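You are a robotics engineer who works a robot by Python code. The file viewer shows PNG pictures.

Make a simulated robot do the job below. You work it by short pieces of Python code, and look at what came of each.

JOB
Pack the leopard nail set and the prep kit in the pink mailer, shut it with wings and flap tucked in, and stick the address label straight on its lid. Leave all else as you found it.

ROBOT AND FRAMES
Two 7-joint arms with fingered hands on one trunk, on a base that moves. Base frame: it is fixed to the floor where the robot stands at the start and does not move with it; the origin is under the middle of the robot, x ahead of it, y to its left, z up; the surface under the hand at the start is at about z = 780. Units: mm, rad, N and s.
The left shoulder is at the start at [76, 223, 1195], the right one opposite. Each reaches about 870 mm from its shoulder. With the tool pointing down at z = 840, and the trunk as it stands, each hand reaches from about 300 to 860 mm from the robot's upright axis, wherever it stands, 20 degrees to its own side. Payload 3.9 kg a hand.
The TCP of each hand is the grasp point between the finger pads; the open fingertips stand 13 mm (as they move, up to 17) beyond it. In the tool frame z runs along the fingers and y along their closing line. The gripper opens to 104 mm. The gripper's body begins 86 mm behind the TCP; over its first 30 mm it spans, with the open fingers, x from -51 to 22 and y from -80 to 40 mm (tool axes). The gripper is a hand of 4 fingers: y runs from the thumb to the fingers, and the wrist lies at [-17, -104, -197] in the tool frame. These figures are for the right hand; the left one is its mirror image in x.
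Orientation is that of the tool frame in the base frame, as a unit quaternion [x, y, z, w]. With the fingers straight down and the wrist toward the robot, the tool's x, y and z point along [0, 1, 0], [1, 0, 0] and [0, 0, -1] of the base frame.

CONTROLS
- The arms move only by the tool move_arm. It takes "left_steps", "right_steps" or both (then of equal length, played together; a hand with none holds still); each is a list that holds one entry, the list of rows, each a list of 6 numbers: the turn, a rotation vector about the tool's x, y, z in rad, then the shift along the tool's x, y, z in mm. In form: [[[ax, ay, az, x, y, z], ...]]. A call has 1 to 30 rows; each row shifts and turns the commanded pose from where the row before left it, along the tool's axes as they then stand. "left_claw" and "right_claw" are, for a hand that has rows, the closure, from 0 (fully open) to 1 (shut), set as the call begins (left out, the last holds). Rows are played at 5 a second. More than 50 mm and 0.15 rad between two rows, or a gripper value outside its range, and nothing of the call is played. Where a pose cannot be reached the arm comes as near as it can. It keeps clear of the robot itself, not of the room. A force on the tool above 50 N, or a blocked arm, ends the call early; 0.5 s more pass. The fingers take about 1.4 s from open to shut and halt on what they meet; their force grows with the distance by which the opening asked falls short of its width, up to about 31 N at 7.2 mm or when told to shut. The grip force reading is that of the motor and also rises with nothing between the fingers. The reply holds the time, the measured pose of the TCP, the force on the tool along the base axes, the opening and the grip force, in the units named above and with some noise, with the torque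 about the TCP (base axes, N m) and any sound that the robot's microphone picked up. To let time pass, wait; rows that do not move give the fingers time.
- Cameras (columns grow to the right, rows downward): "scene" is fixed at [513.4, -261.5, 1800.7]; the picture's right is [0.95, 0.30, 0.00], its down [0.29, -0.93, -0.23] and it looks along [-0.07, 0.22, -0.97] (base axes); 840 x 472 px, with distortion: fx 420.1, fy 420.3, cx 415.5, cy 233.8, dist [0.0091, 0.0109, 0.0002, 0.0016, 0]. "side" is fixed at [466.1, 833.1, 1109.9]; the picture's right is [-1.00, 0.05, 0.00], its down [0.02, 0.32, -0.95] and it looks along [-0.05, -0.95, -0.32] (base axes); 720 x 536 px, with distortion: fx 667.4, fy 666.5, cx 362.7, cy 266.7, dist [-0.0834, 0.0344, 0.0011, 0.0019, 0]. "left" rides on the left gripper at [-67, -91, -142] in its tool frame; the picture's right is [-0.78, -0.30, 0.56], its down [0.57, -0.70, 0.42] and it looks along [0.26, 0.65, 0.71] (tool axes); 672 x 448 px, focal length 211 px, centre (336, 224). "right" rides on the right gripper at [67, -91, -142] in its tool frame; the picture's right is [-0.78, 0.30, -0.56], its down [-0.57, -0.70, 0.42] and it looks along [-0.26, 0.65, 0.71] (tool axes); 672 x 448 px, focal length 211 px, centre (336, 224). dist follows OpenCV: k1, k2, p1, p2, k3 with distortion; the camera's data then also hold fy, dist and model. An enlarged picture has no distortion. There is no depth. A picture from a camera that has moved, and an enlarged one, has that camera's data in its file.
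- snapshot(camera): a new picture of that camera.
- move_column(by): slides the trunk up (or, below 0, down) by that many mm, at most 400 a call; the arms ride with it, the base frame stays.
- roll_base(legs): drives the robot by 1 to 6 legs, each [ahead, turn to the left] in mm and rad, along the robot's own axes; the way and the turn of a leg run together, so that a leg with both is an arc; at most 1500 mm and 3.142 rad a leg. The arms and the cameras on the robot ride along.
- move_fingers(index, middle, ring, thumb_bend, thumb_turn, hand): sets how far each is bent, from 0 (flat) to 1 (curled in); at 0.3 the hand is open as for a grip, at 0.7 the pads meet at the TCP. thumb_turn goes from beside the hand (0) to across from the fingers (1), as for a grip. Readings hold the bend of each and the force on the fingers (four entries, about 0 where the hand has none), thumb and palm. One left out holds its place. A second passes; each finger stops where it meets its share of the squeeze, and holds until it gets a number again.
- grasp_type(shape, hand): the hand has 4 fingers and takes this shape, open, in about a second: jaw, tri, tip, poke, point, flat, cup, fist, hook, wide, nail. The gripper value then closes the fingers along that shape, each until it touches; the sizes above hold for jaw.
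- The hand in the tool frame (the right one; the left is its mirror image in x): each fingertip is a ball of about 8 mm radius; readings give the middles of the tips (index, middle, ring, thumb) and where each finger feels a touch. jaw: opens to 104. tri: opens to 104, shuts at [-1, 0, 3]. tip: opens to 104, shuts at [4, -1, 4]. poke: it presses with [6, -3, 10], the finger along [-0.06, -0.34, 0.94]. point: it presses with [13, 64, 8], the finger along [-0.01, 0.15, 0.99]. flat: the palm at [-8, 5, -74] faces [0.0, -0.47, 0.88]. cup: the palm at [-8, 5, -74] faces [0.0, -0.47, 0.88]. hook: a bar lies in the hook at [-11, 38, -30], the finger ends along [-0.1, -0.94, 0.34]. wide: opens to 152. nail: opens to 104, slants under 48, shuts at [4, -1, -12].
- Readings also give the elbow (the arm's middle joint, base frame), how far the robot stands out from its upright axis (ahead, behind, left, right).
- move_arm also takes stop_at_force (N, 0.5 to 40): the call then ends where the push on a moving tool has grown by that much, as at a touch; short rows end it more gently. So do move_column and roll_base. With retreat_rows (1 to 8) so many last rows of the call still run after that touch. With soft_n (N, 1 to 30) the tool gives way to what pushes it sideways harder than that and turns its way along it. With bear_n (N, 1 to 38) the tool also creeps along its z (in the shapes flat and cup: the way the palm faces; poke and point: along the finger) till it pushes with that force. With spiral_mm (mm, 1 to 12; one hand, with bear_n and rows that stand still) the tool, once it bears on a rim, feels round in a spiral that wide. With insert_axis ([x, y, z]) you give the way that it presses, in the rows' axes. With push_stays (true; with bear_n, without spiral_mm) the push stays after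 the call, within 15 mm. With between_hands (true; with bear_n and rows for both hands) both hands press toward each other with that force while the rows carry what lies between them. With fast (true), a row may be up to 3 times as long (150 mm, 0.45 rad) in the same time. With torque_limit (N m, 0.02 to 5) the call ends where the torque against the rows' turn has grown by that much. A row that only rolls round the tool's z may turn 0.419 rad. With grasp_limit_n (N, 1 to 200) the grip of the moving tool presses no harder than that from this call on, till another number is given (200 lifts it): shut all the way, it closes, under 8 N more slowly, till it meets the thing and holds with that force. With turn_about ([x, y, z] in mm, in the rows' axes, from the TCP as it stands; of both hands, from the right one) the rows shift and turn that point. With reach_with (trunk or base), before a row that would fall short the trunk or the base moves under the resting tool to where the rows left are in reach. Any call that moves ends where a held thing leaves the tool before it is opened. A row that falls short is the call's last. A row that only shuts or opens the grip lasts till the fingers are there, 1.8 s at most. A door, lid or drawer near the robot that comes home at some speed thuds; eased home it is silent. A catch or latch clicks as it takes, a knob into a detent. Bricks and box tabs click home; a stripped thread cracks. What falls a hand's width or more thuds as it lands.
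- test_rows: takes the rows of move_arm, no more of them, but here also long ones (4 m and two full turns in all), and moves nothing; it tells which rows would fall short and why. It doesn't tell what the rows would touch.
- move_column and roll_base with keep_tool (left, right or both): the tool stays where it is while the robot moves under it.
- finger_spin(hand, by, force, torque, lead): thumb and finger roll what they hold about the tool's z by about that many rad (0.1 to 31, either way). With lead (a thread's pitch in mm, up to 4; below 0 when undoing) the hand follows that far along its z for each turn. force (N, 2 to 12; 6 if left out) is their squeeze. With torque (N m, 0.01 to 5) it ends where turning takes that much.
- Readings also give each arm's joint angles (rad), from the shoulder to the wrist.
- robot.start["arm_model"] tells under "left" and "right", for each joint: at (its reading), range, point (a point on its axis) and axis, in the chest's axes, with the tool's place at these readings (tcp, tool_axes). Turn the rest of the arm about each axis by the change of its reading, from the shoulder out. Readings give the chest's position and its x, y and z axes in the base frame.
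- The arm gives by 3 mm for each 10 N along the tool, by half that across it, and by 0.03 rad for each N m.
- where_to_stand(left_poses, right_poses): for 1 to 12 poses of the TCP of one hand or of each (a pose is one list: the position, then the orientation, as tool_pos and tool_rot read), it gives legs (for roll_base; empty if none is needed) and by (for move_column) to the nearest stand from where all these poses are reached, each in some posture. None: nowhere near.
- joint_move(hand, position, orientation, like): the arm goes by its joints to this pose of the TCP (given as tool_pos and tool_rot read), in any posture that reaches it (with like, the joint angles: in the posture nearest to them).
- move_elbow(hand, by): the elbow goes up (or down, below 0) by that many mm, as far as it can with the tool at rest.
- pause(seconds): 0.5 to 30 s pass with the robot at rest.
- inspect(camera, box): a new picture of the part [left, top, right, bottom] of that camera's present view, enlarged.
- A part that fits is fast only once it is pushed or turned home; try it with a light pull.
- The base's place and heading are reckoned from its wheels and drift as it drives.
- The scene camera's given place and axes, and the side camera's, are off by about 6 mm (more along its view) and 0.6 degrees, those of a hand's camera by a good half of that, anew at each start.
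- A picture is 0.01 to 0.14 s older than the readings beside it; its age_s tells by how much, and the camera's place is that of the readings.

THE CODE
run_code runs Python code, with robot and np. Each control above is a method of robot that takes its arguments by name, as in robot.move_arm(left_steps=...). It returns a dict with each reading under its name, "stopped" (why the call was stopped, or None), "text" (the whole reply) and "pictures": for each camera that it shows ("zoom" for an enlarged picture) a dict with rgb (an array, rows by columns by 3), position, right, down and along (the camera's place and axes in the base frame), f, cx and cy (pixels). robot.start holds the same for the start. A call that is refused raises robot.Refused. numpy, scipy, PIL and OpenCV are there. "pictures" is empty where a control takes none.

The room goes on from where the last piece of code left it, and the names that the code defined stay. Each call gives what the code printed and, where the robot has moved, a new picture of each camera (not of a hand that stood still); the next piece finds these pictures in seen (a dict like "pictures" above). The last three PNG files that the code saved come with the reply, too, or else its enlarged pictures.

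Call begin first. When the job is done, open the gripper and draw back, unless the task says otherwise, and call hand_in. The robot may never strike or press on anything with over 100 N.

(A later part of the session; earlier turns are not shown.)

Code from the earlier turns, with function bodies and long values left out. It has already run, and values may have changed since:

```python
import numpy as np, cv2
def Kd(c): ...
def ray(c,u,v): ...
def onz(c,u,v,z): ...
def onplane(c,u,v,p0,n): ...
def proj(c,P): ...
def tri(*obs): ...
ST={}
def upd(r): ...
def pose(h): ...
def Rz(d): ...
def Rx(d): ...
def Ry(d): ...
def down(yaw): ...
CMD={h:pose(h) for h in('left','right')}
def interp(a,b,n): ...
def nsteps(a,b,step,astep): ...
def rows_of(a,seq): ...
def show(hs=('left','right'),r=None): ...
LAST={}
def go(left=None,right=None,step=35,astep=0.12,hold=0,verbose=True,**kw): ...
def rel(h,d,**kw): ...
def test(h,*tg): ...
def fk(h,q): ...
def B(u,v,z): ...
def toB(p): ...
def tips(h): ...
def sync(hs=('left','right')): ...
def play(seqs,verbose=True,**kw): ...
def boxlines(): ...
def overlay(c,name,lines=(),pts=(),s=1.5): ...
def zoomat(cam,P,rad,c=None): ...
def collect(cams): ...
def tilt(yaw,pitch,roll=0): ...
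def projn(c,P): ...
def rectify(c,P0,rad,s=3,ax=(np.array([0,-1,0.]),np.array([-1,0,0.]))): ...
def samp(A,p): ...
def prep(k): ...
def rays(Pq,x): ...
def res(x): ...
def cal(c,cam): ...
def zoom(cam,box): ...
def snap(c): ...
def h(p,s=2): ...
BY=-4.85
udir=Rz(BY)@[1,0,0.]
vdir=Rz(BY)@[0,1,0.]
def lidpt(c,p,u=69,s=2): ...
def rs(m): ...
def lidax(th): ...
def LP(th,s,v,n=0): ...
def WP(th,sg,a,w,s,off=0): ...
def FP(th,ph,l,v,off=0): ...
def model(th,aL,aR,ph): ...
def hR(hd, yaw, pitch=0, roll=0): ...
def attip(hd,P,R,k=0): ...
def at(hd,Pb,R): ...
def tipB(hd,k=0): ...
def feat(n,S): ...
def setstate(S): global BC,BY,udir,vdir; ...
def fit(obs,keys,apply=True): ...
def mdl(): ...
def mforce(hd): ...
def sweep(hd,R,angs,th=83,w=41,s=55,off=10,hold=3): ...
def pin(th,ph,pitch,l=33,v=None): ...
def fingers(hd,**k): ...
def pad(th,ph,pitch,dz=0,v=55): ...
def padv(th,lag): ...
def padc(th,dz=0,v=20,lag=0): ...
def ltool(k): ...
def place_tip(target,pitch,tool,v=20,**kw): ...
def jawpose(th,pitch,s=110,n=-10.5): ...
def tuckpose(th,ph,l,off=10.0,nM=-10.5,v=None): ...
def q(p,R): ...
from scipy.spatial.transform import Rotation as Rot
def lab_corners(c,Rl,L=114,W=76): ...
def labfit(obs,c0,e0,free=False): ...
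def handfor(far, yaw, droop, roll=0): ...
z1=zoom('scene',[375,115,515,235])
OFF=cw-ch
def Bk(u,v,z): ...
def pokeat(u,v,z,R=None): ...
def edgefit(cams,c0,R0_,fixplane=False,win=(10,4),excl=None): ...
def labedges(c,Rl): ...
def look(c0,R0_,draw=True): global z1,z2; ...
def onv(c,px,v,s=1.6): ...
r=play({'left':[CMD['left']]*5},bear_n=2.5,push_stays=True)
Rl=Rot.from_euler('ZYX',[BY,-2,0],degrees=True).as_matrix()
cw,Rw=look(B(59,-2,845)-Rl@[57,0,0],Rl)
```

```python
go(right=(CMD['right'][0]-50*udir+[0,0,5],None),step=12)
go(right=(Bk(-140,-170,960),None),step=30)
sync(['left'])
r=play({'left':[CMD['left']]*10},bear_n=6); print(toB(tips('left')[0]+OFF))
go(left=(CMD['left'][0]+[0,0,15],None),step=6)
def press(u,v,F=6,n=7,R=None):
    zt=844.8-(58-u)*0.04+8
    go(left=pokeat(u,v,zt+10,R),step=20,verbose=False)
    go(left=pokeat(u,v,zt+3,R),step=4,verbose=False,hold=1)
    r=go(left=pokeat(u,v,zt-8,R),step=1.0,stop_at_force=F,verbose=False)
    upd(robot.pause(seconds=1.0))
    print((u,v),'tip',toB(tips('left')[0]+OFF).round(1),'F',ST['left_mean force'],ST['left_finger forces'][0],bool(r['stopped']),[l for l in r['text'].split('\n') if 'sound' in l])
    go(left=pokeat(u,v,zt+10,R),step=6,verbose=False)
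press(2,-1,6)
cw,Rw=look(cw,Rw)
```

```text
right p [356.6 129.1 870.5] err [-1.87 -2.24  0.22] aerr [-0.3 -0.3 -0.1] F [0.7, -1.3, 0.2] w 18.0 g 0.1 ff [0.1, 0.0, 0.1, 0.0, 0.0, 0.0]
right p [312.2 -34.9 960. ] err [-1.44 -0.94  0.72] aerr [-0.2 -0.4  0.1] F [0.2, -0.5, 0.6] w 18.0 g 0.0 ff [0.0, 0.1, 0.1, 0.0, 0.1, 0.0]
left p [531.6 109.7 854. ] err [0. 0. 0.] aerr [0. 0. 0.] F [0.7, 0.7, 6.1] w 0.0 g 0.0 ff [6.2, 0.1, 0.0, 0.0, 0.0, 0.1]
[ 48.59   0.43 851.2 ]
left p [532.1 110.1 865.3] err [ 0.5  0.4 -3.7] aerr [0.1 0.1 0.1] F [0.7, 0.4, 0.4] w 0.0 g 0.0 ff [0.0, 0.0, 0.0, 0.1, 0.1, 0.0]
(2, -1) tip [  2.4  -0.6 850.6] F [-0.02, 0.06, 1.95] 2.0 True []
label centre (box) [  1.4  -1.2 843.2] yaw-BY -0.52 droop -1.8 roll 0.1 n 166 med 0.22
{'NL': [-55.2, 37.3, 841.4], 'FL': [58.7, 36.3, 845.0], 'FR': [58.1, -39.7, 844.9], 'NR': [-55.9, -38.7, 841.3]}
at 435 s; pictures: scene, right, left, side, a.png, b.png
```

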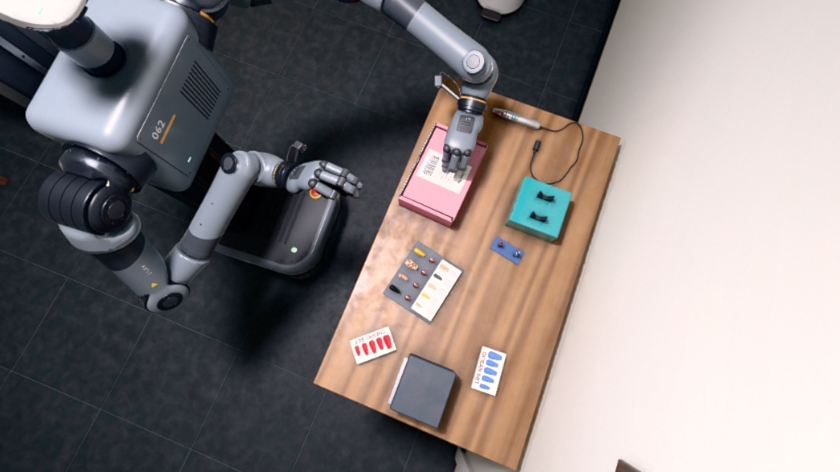

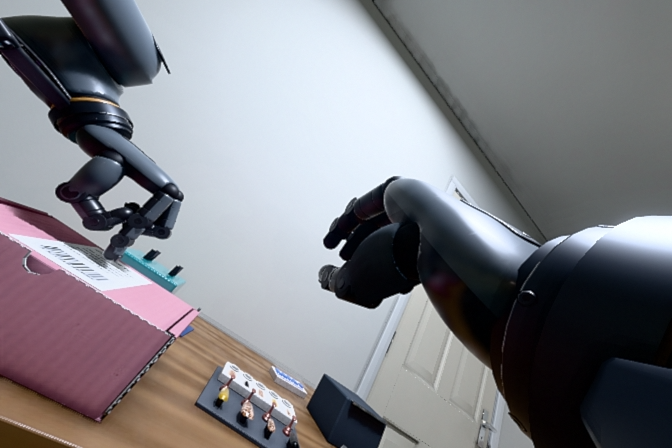

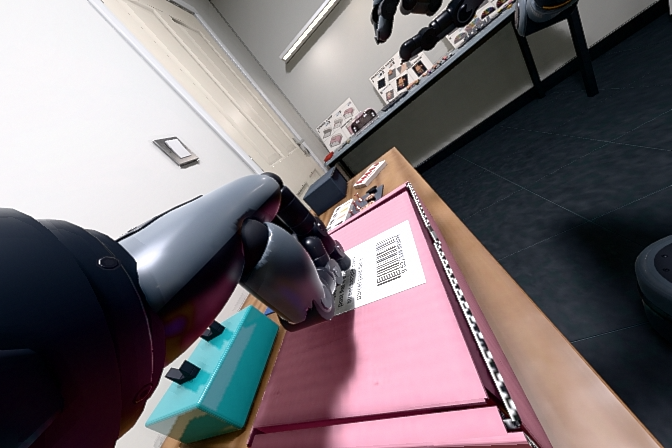

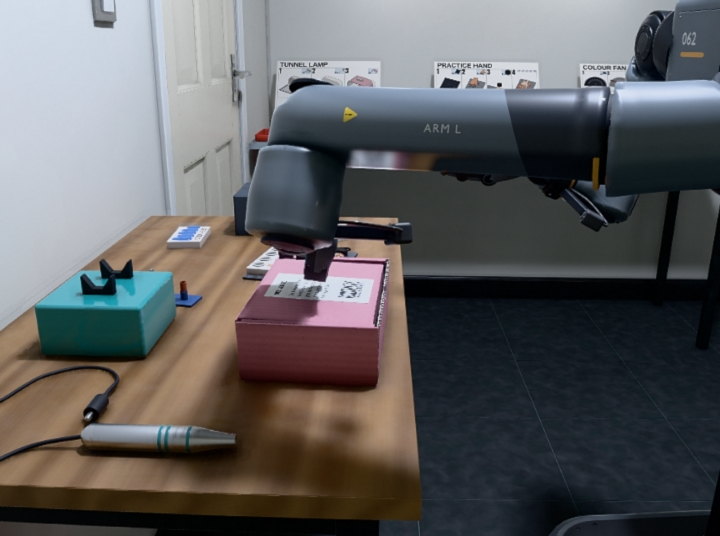

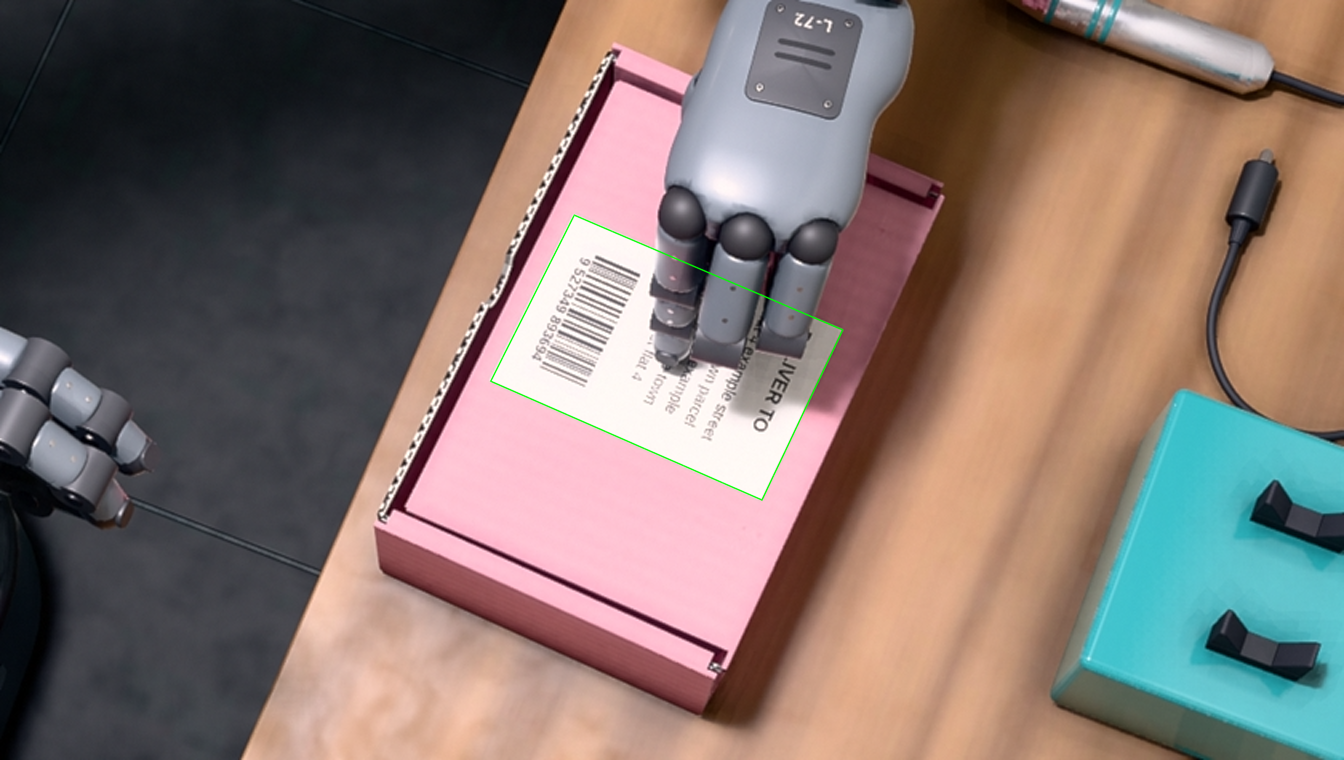

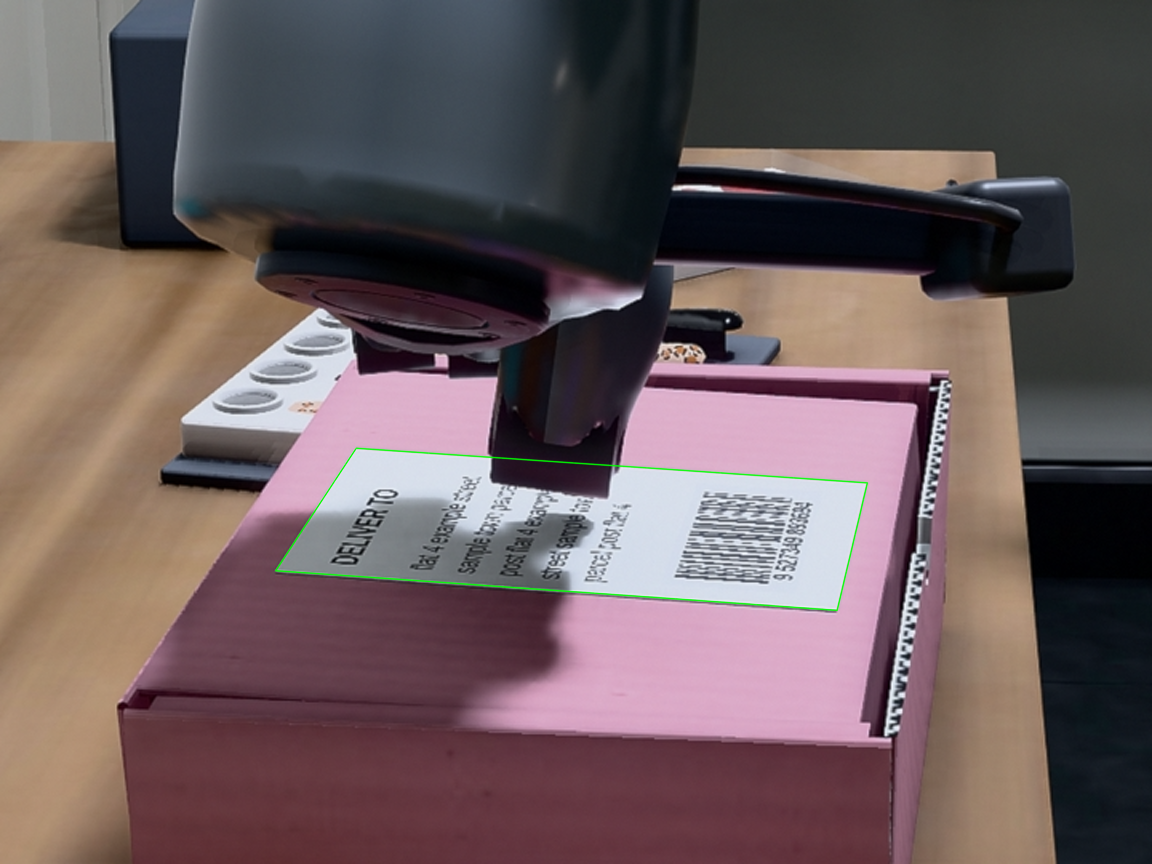

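```python
def press(u,v,F=6,n=9,R=None):
    zt=844.8-(58-u)*0.035+8
    go(left=pokeat(u,v,zt+10,R),step=20,verbose=False)
    r=go(left=pokeat(u,v,zt-5,R),step=1.5,stop_at_force=1.5,verbose=False)
    z0=toB(tips('left')[0]+OFF)[2]
    r=play({'left':[CMD['left']]*n},bear_n=F,verbose=False)
    z1_=toB(tips('left')[0]+OFF)
    print((u,v),'touch z %.1f'%z0,'tip',z1_.round(1),'F',ST['left_force'],ST['left_finger forces'][0],[l for l in r['text'].split('\n') if 'sound' in l])
    go(left=pokeat(u,v,zt+10,R),step=6,verbose=False)
    return z0-z1_[2]
import io,contextlib
for u,v in [(2,-1),(-44,-1),(-44,26),(2,26),(47,26),(47,-1),(47,-28),(2,-28),(-44,-28)]:
    d=press(u,v)
    if d>5: print('sinks');break
go(left=pokeat(0,60,900),step=20); go(left=pokeat(0,170,980),step=30)
cw,Rw=look(cw,Rw,draw=False)
```

```text
(2, -1) touch z 851.4 tip [  2.4   0.9 849.4] F [-0.5, 0.7, 5.7] 5.7 []
(-44, -1) touch z 850.3 tip [-46.1  -3.1 850. ] F [-0.8, -0.3, 5.2] 5.3 []
(-44, 26) touch z 848.8 tip [-42.7  27.9 848.3] F [-0.1, -0.3, 4.0] 5.0 []
(2, 26) touch z 851.0 tip [  4.6  24.4 852.5] F [-0.3, 1.4, 5.3] 6.0 []
(47, 26) touch z 851.6 tip [ 46.6  26.8 851.7] F [-0.4, 0.0, 6.1] 5.5 []
(47, -1) touch z 851.5 tip [ 47.4  -1.7 851.9] F [-0.6, -1.6, 5.5] 5.8 []
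(47, -28) touch z 852.6 tip [ 46.2 -27.3 853.2] F [-0.8, -2.7, 6.8] 7.0 []
(2, -28) touch z 852.1 tip [  2.5 -27.  851.3] F [-1.8, 1.7, 5.9] 6.6 []
(-44, -28) touch z 849.7 tip [-43.3 -28.2 849.1] F [-0.2, -0.8, 6.1] 5.5 []
left p [491.7 175.4 898.5] err [ 0.09 -1.   -3.69] aerr [ 0.1  0.4 -0.4] F [-1.5, 1.0, -0.1] w 0.0 g 0.1 ff [0.1, 0.0, 0.0, 0.0, 0.0, 0.1]
left p [508.4 284.6 981.4] err [ 1.38 -0.71 -0.79] aerr [-0.   0.2 -0.2] F [0.6, -0.1, -0.7] w 0.0 g 0.1 ff [0.0, 0.0, 0.0, 0.1, 0.0, 0.0]
label centre (box) [  1.5  -1.1 843.2] yaw-BY -0.49 droop -1.9 roll 0.1 n 192 med 0.2
{'NL': [-55.1, 37.4, 841.4], 'FL': [58.8, 36.4, 845.1], 'FR': [58.2, -39.6, 845.0], 'NR': [-55.8, -38.6, 841.3]}
at 490 s; pictures: scene, left, side, a.png, b.png
```

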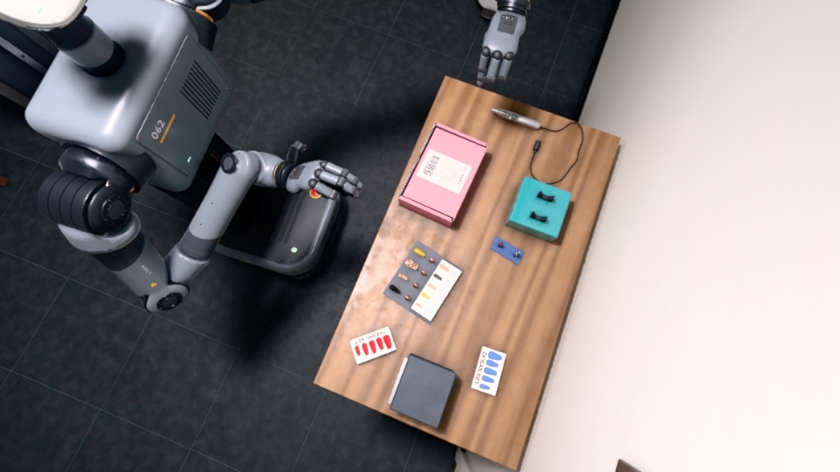

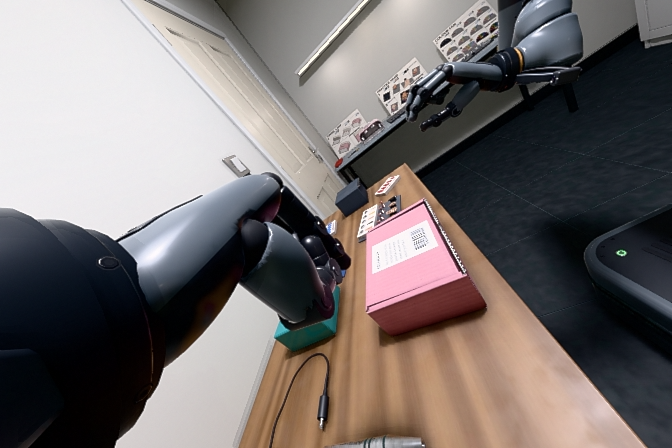

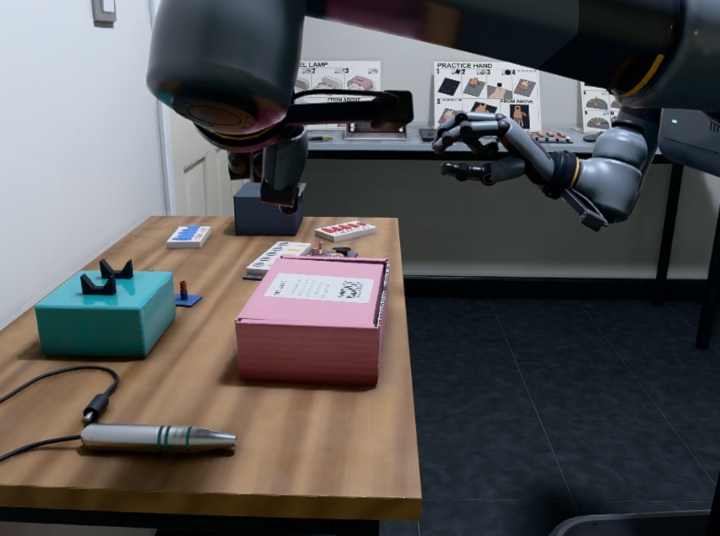

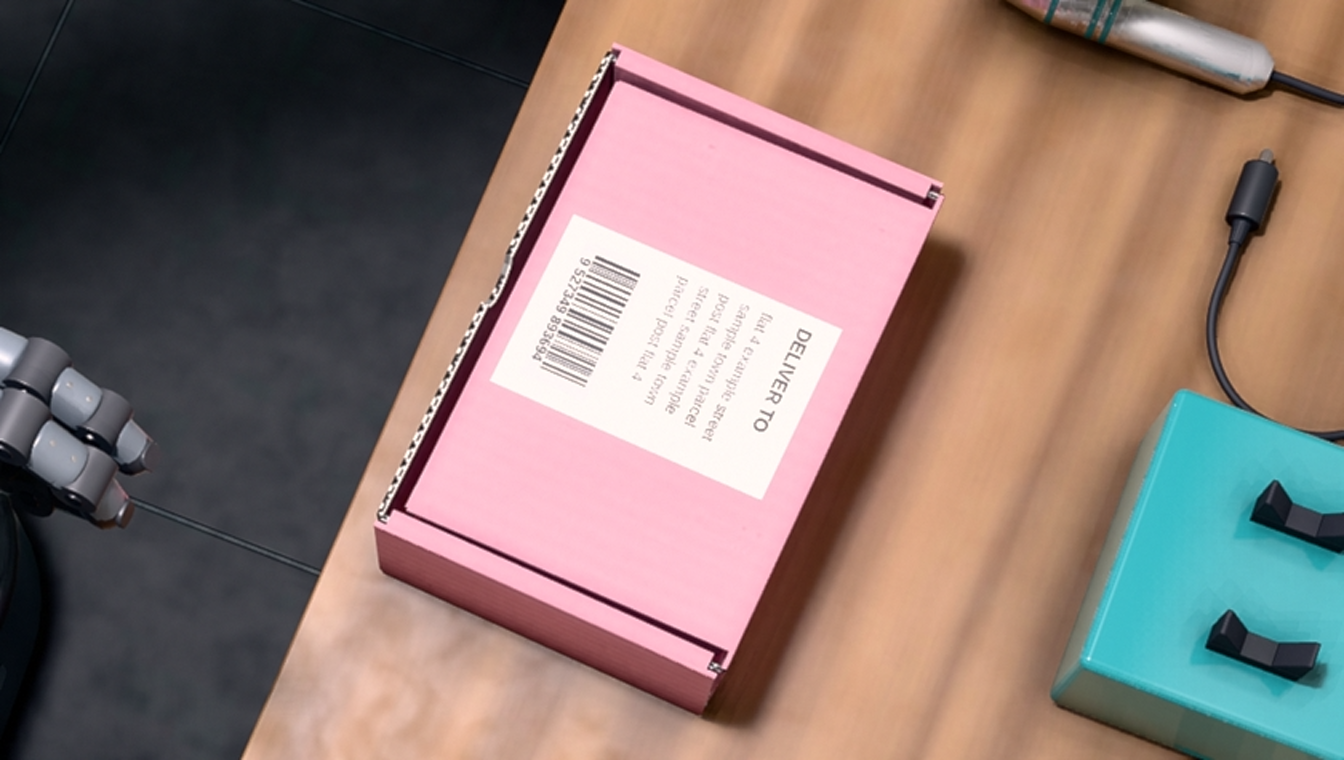

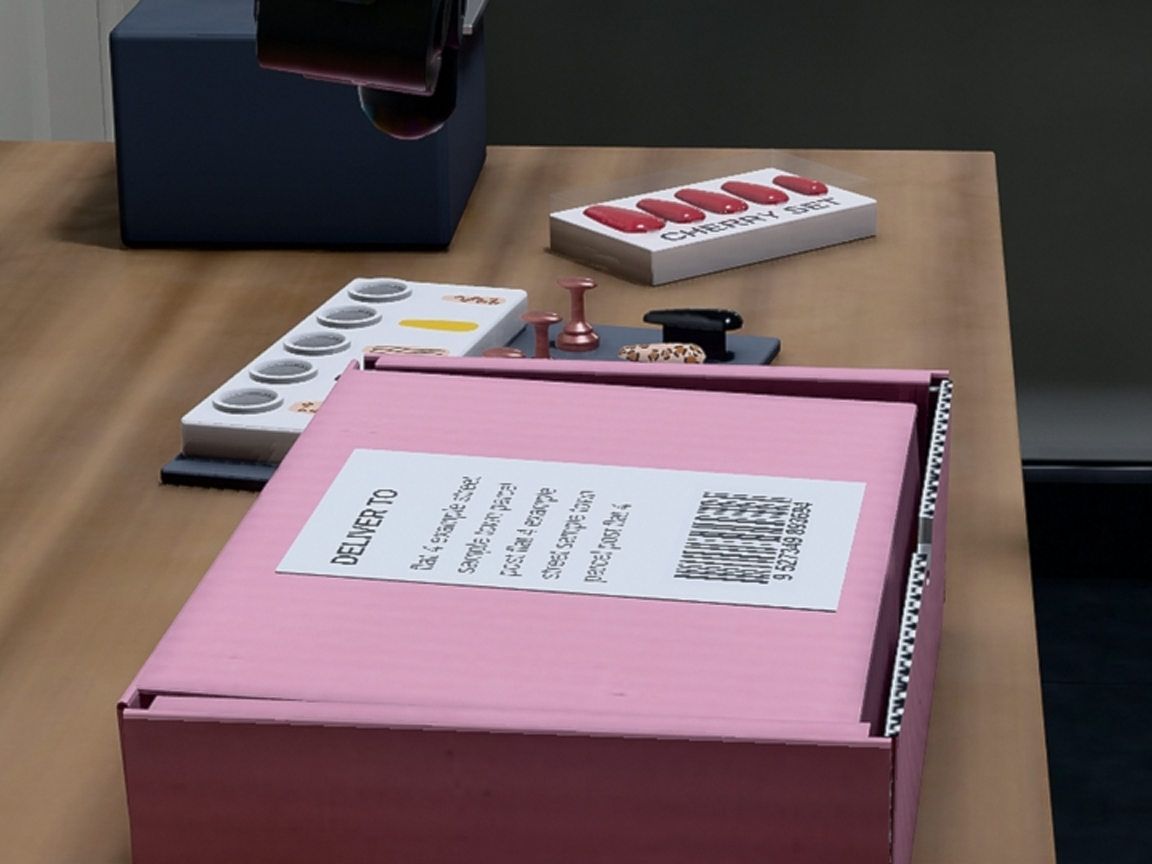

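```python
zA=z1; cA=cw.copy()
go(left=pokeat(0,60,900),step=30,verbose=False)
go(left=pokeat(0,-1,862),step=20,verbose=False)
r=go(left=pokeat(0,-1,846),step=1.5,stop_at_force=1.5,verbose=False)
r=play({'left':[CMD['left']]*5},bear_n=2.5)
for i in range(2):
    r=go(left=(CMD['left'][0]+3*udir,None),step=0.75,bear_n=2.5)
    print(toB(tips('left')[0]+OFF))
go(left=(CMD['left'][0]+[0,0,14],None),step=6,verbose=False)
go(left=pokeat(0,60,900),step=20,verbose=False); go(left=pokeat(0,170,980),step=30,verbose=False)
cw,Rw=look(cw,Rw,draw=False)
# shift of the box itself, from picture patches at its corners
def shift(a,b,px,r=22):
    x,y=[int(t/1.6) for t in px]
    A=a['rgb'].astype(np.float32).mean(2);Bm=b['rgb'].astype(np.float32).mean(2)
    t=A[y-r:y+r,x-r:x+r]; R_=min(30,y-r); w=Bm[y-r-R_:y+r+R_,x-r-R_:x+r+R_]
    m=cv2.matchTemplate(w,t,cv2.TM_CCOEFF_NORMED); j,i=np.unravel_index(m.argmax(),m.shape)
    return (toB(onz(b,x+i-R_,y+j-R_,843))-toB(onz(a,x,y,843)))[:2].round(1),round(float(m.max()),2)
for n,px in dict(NL=(620,75),NR=(395,515),FR=(715,660),FL=(930,195),labNR=(500,375),labFL=(835,335)).items(): print(n,shift(zA,z1,px,16))
```

```text
left p [483.7 115.3 852.8] err [0. 0. 0.] aerr [0. 0. 0.] F [-1.1, -0.9, 1.9] w 0.0 g 0.0 ff [2.7, 0.1, 0.0, 0.0, 0.1, 0.0]
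left p [484.5 114.9 851.6] err [0. 0. 0.] aerr [0. 0. 0.] F [-0.1, -0.1, 2.5] w 0.0 g 0.0 ff [2.6, 0.0, 0.0, 0.0, 0.0, 0.0]
[  1.32  -0.52 850.09]
left p [488.5 115.5 852.2] err [0. 0. 0.] aerr [0. 0. 0.] F [-1.1, 0.7, 2.9] w 0.0 g 0.0 ff [2.8, 0.1, 0.0, 0.1, 0.1, 0.1]
[  5.19   0.64 850.69]
label centre (box) [  1.5  -1.1 843.2] yaw-BY -0.49 droop -1.9 roll 0.1 n 192 med 0.21
{'NL': [-55.1, 37.4, 841.4], 'FL': [58.8, 36.4, 845.1], 'FR': [58.2, -39.6, 845.0], 'NR': [-55.8, -38.6, 841.2]}
NL (array([0., 0.]), 1.0)
NR (array([0., 0.]), 1.0)
FR (array([0., 0.]), 1.0)
FL (array([0., 0.]), 1.0)
labNR (array([0., 0.]), 1.0)
labFL (array([0., 0.]), 1.0)
at 502 s; pictures: scene, side, a.png, b.png
```

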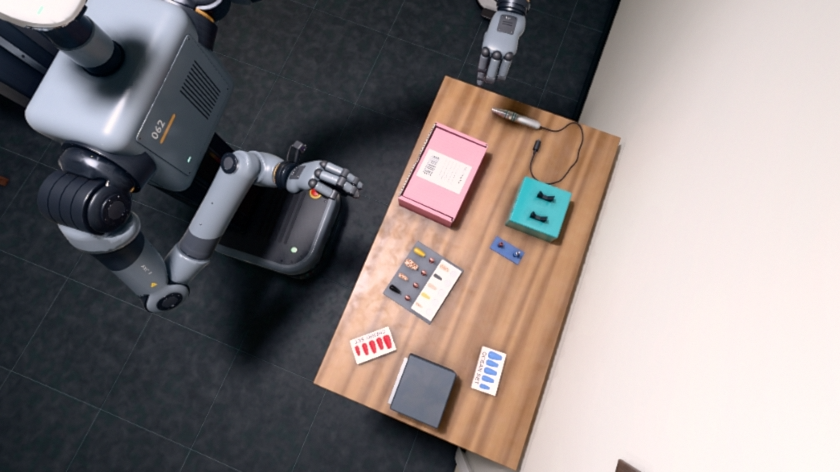

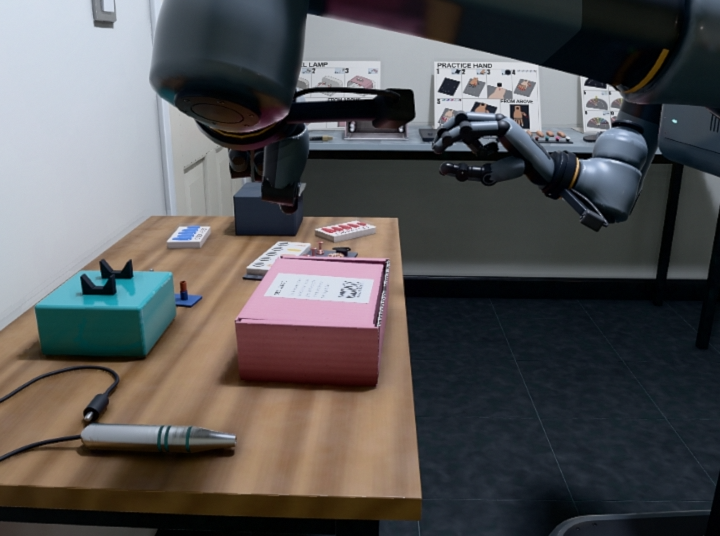

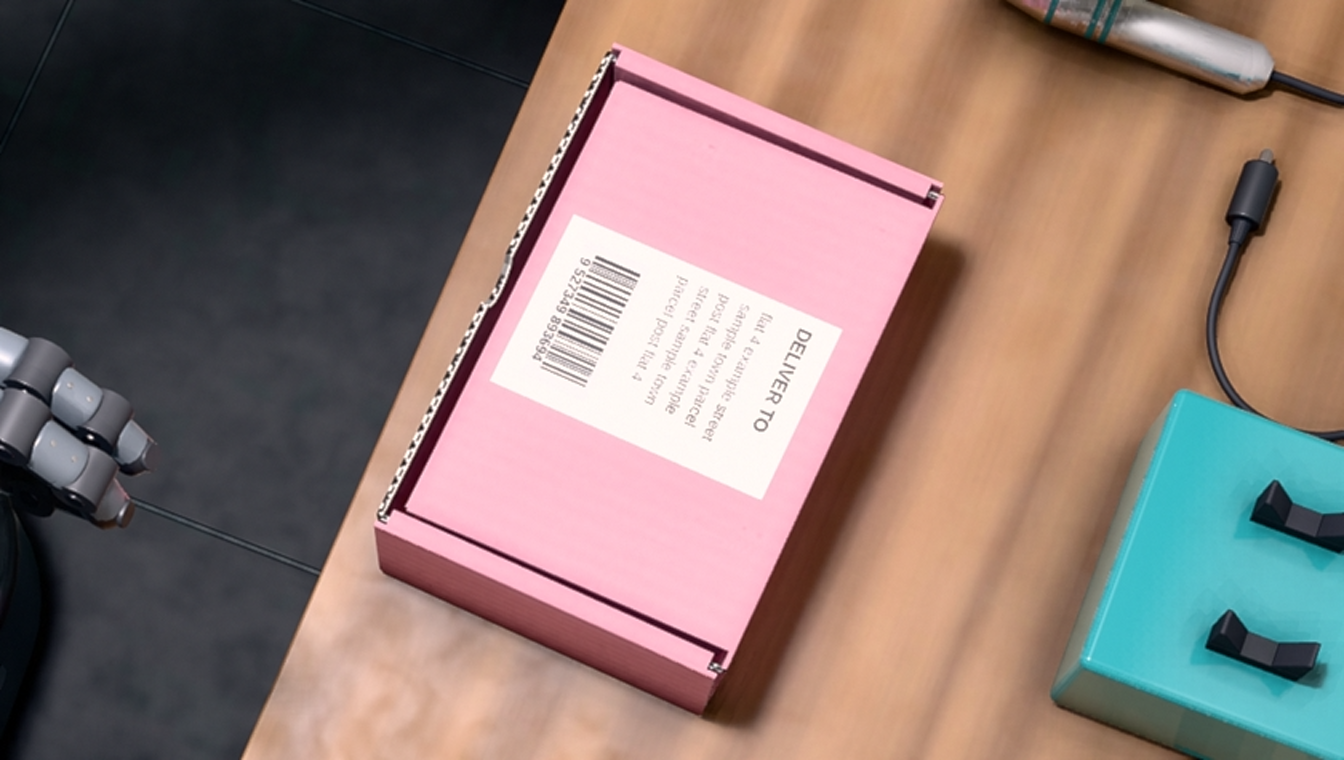

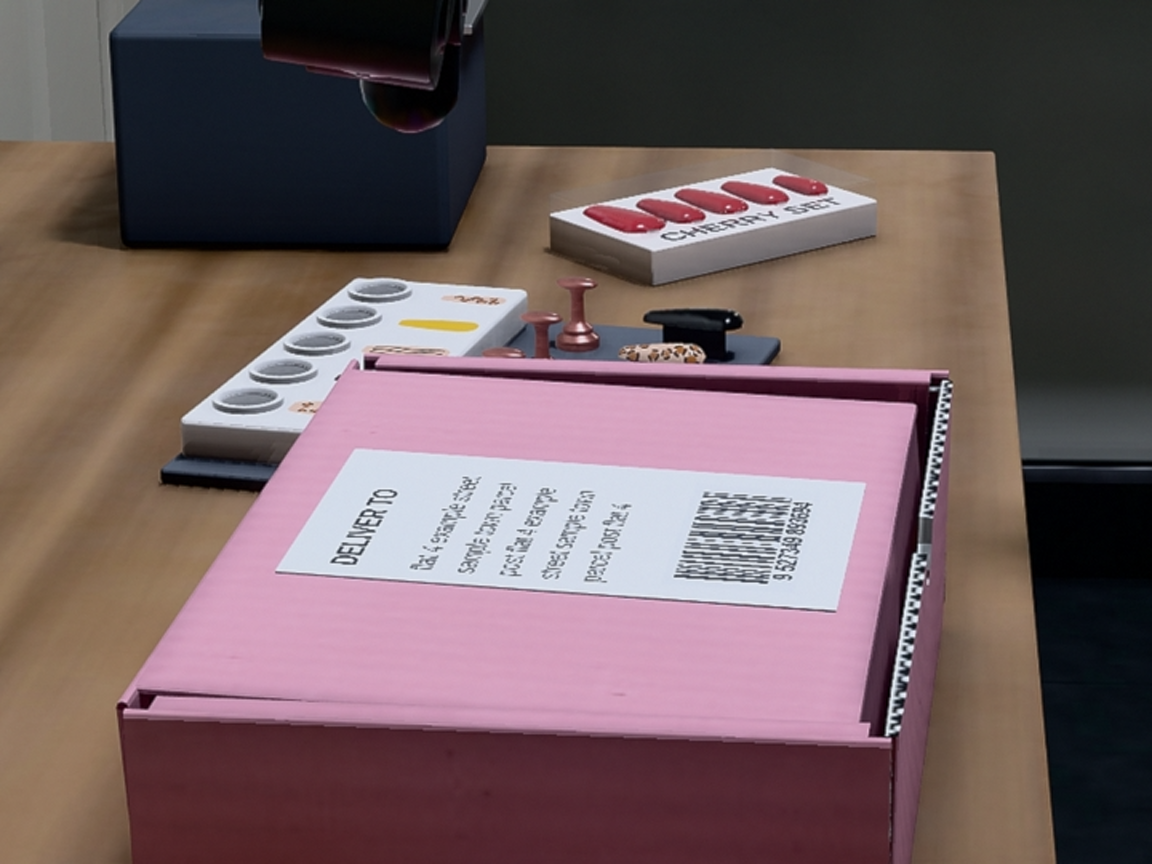

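```python
RP2=hR('left',80,38)
go(left=pokeat(0,60,900,RP2),step=30,verbose=False)
go(left=pokeat(0,-1,863,RP2),step=20,verbose=False)
r=go(left=pokeat(0,-1,846,RP2),step=1.5,stop_at_force=1.5)
print(ST['left_touch'])
r=play({'left':[CMD['left']]*5},bear_n=3.5)
for i in range(4):
    r=go(left=(CMD['left'][0]+4*udir,None),step=0.8,bear_n=3.5)
    zz=zoom('scene',[375,115,515,235])
    sh={n:shift(zA,zz,px,16) for n,px in dict(NL=(620,75),NR=(395,515),FR=(715,660),labNR=(500,375)).items()}
    print(toB(tips('left')[0]+OFF).round(1),sh)
    if sh['labNR'][0][0]-(sh['NL'][0][0]+sh['NR'][0][0])/2>1.2: print('label slips'); break
go(left=(CMD['left'][0]+[0,0,14],None),step=6,verbose=False)
go(left=pokeat(0,60,900),step=20,verbose=False); go(left=pokeat(0,170,980),step=30,verbose=False)
cw,Rw=look(cw+udir*sh['labNR'][0][0]+vdir*sh['labNR'][0][1],Rw,draw=False)
for n,px in dict(NL=(620,75),NR=(395,515),FR=(715,660),FL=(930,195),labNR=(500,375),labFL=(835,335)).items(): print(n,shift(zA,z1,px,16))
```

```text
left p [484.2 114.2 851.7] err [0. 0. 0.] aerr [0. 0. 0.] F [-0.6, -0.1, 0.4] w 0.0 g 0.1 ff [0.9, 0.0, 0.0, 0.0, 0.0, 0.0]
STOPPED stopped in row 11 (left hand): the force on the tool changed by as much as was asked; the commanded pose now lies on the row's line, as far along as the tool got
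[[-7.0, -2.7, 9.1], None, None, None]
left p [482.8 116.5 851.2] err [0. 0. 0.] aerr [0. 0. 0.] F [0.2, 1.5, 5.5] w 0.0 g 0.0 ff [4.0, 0.0, 0.1, 0.1, 0.0, 0.1]
left p [485.9 114.3 852.2] err [0. 0. 0.] aerr [0. 0. 0.] F [-1.5, -0.2, 4.3] w 0.0 g 0.1 ff [4.2, 0.0, 0.0, 0.0, 0.0, 0.0]
[  3.3  -1.7 851.1] {'NL': (array([0., 0.]), 1.0), 'NR': (array([0., 0.]), 1.0), 'FR': (array([0., 0.]), 1.0), 'labNR': (array([0., 0.]), 1.0)}
left p [490.2 114.4 852.7] err [0. 0. 0.] aerr [0. 0. 0.] F [-2.1, -0.5, 3.2] w 0.0 g 0.1 ff [3.6, 0.0, 0.0, 0.1, 0.0, 0.0]
[  7.6  -1.  851.7] {'NL': (array([0., 0.]), 1.0), 'NR': (array([0., 0.]), 1.0), 'FR': (array([0., 0.]), 1.0), 'labNR': (array([0., 0.]), 1.0)}
left p [494.8 115.  852.3] err [0. 0. 0.] aerr [0. 0. 0.] F [-1.4, 0.1, 3.1] w 0.0 g 0.1 ff [3.1, 0.0, 0.1, 0.1, 0.1, 0.1]
[ 12.1   0.2 851.2] {'NL': (array([0., 0.]), 1.0), 'NR': (array([0., 0.]), 1.0), 'FR': (array([0., 0.]), 1.0), 'labNR': (array([0., 0.]), 1.0)}
left p [499.1 113.7 853.3] err [0. 0. 0.] aerr [0. 0. 0.] F [-1.5, 1.2, 3.6] w 0.0 g 0.1 ff [3.4, 0.0, 0.0, 0.0, 0.1, 0.1]
[ 16.5  -0.4 852.2] {'NL': (array([0., 0.]), 1.0), 'NR': (array([0., 0.]), 1.0), 'FR': (array([0., 0.]), 1.0), 'labNR': (array([0., 0.]), 1.0)}
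label centre (box) [  1.6  -1.1 843.2] yaw-BY -0.50 droop -1.9 roll 0.1 n 192 med 0.2
{'NL': [-55.0, 37.4, 841.4], 'FL': [58.9, 36.4, 845.1], 'FR': [58.3, -39.6, 845.0], 'NR': [-55.7, -38.6, 841.3]}
NL (array([0., 0.]), 1.0)
NR (array([0., 0.]), 1.0)
FR (array([0., 0.]), 1.0)
FL (array([0., 0.]), 1.0)
labNR (array([0., 0.]), 1.0)
labFL (array([0., 0.]), 0.99)
at 518 s; pictures: scene, side, a.png, b.png
```

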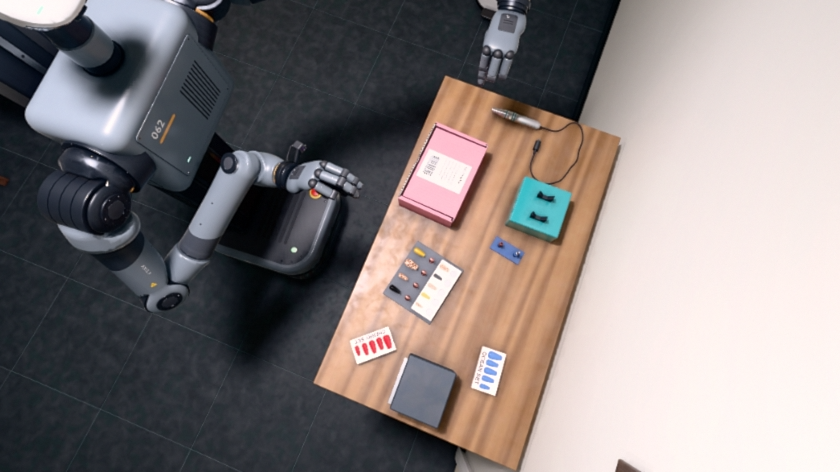

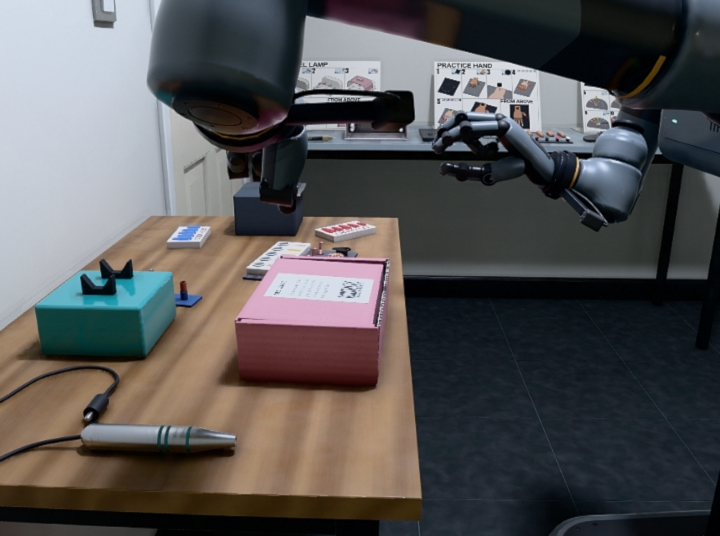

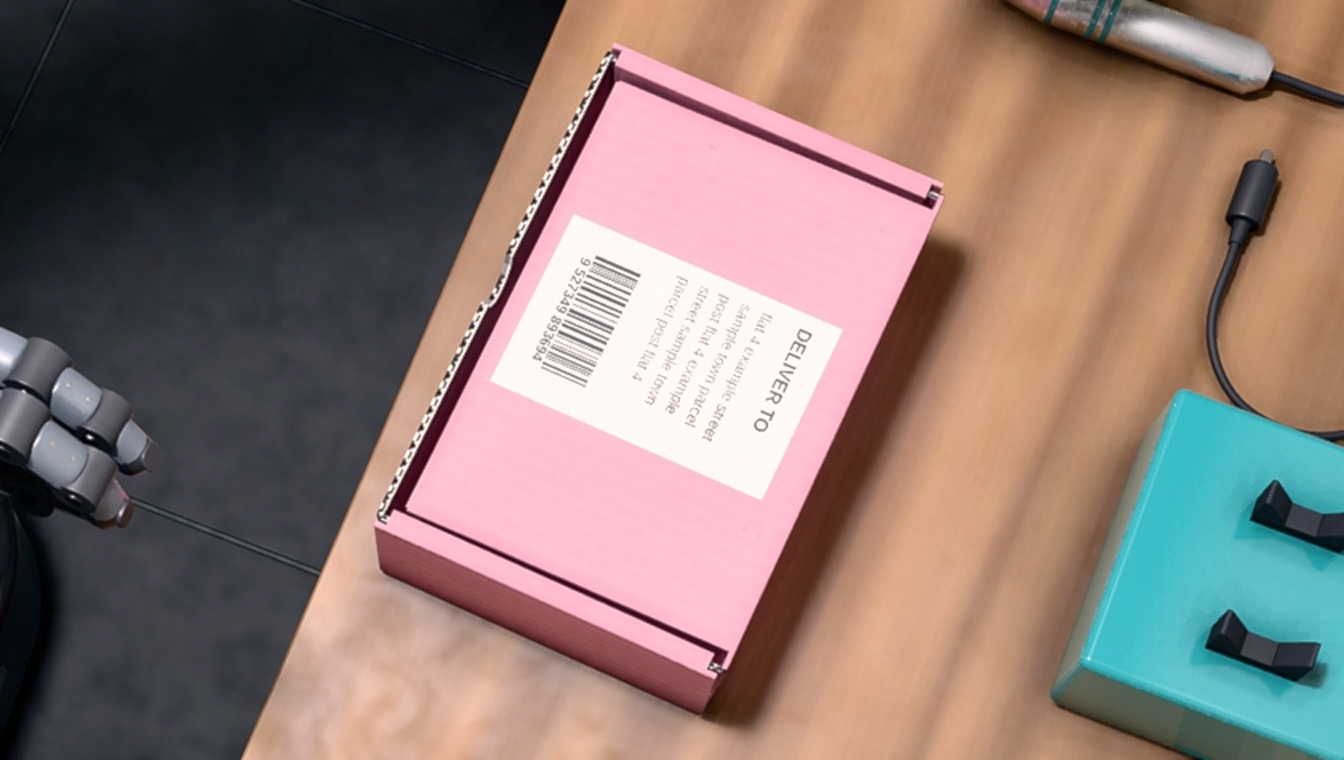

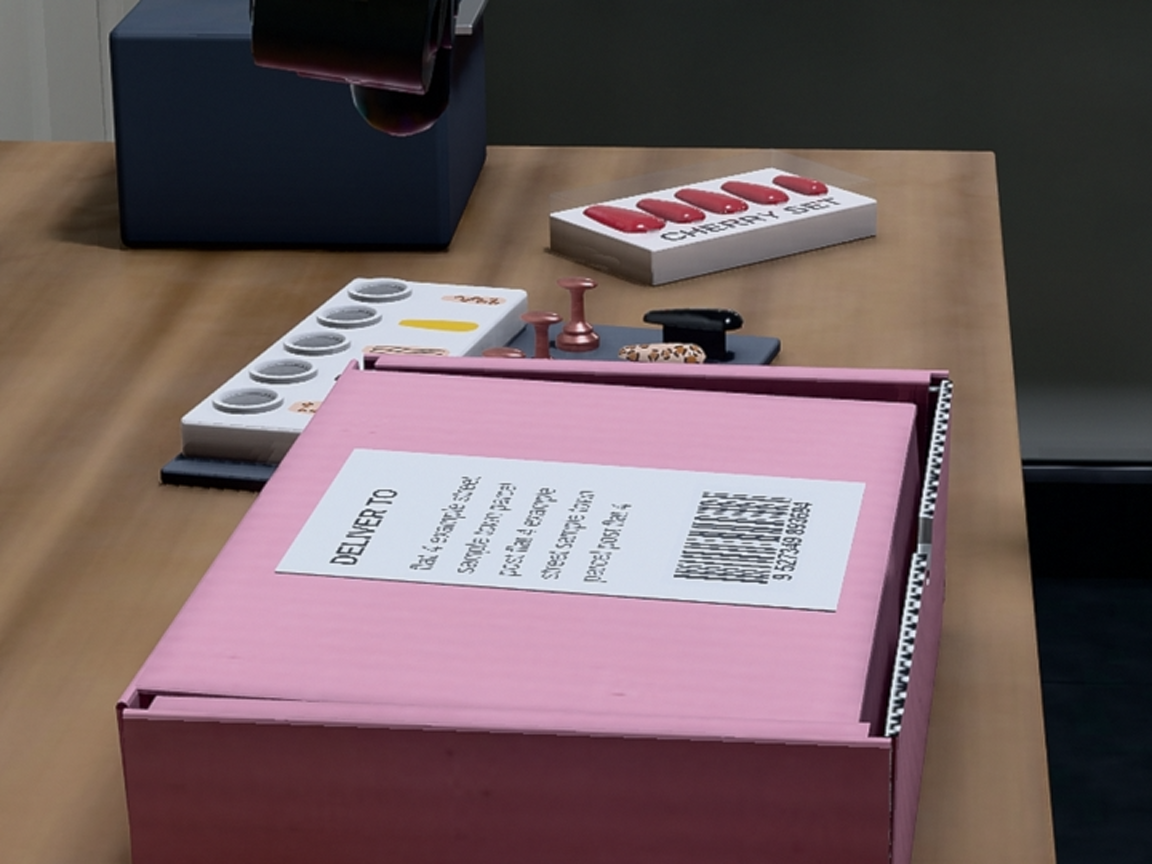

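```python
go(left=pokeat(-45,60,900),step=30,verbose=False)
for v in (-1,-26,24,-13,12):
    go(left=pokeat(-47,v,862),step=20,verbose=False)
    r=go(left=pokeat(-47,v,843),step=1.5,stop_at_force=1.5,verbose=False)
    r=play({'left':[CMD['left']]*4},bear_n=7,verbose=False)
    r=go(left=(CMD['left'][0]+96*udir+[0,0,3.2],None),step=5,bear_n=7)
    print(toB(tips('left')[0]+OFF).round(1))
    go(left=(CMD['left'][0]+[0,0,14],None),step=6,verbose=False)
    zz=zoom('scene',[375,115,515,235])
    sh={n:shift(zA,zz,px,16) for n,px in dict(NL=(620,75),NR=(395,515),FR=(715,660),labNR=(500,375)).items()}
    print(v,sh)
    if max(np.abs(s_[0]).max() for s_ in sh.values())>2: print('moved'); break
go(left=pokeat(0,60,900),step=20,verbose=False); go(left=pokeat(0,170,980),step=30,verbose=False)
cw,Rw=look(cw+udir*sh['labNR'][0][0]+vdir*sh['labNR'][0][1],Rw,draw=False)
```

```text
left p [529.  106.9 852.7] err [0. 0. 0.] aerr [0. 0. 0.] F [-2.0, 0.5, 6.3] w 0.0 g 0.1 ff [6.9, 0.0, 0.1, 0.0, 0.0, 0.0]
[ 46.9  -3.4 850.8]
-1 {'NL': (array([0.6, 0.3]), 0.86), 'NR': (array([0.6, 0.3]), 0.8), 'FR': (array([3.2, 0.1]), 0.87), 'labNR': (array([3.3, 0.1]), 1.0)}
moved
label centre (box) [  4.7  -1.1 843. ] yaw-BY -0.46 droop -1.8 roll 0.1 n 192 med 0.22
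{'NL': [-51.9, 37.4, 841.3], 'FL': [62.0, 36.4, 844.9], 'FR': [61.4, -39.6, 844.8], 'NR': [-52.5, -38.6, 841.1]}
at 533 s; pictures: scene, side, a.png, b.png
```

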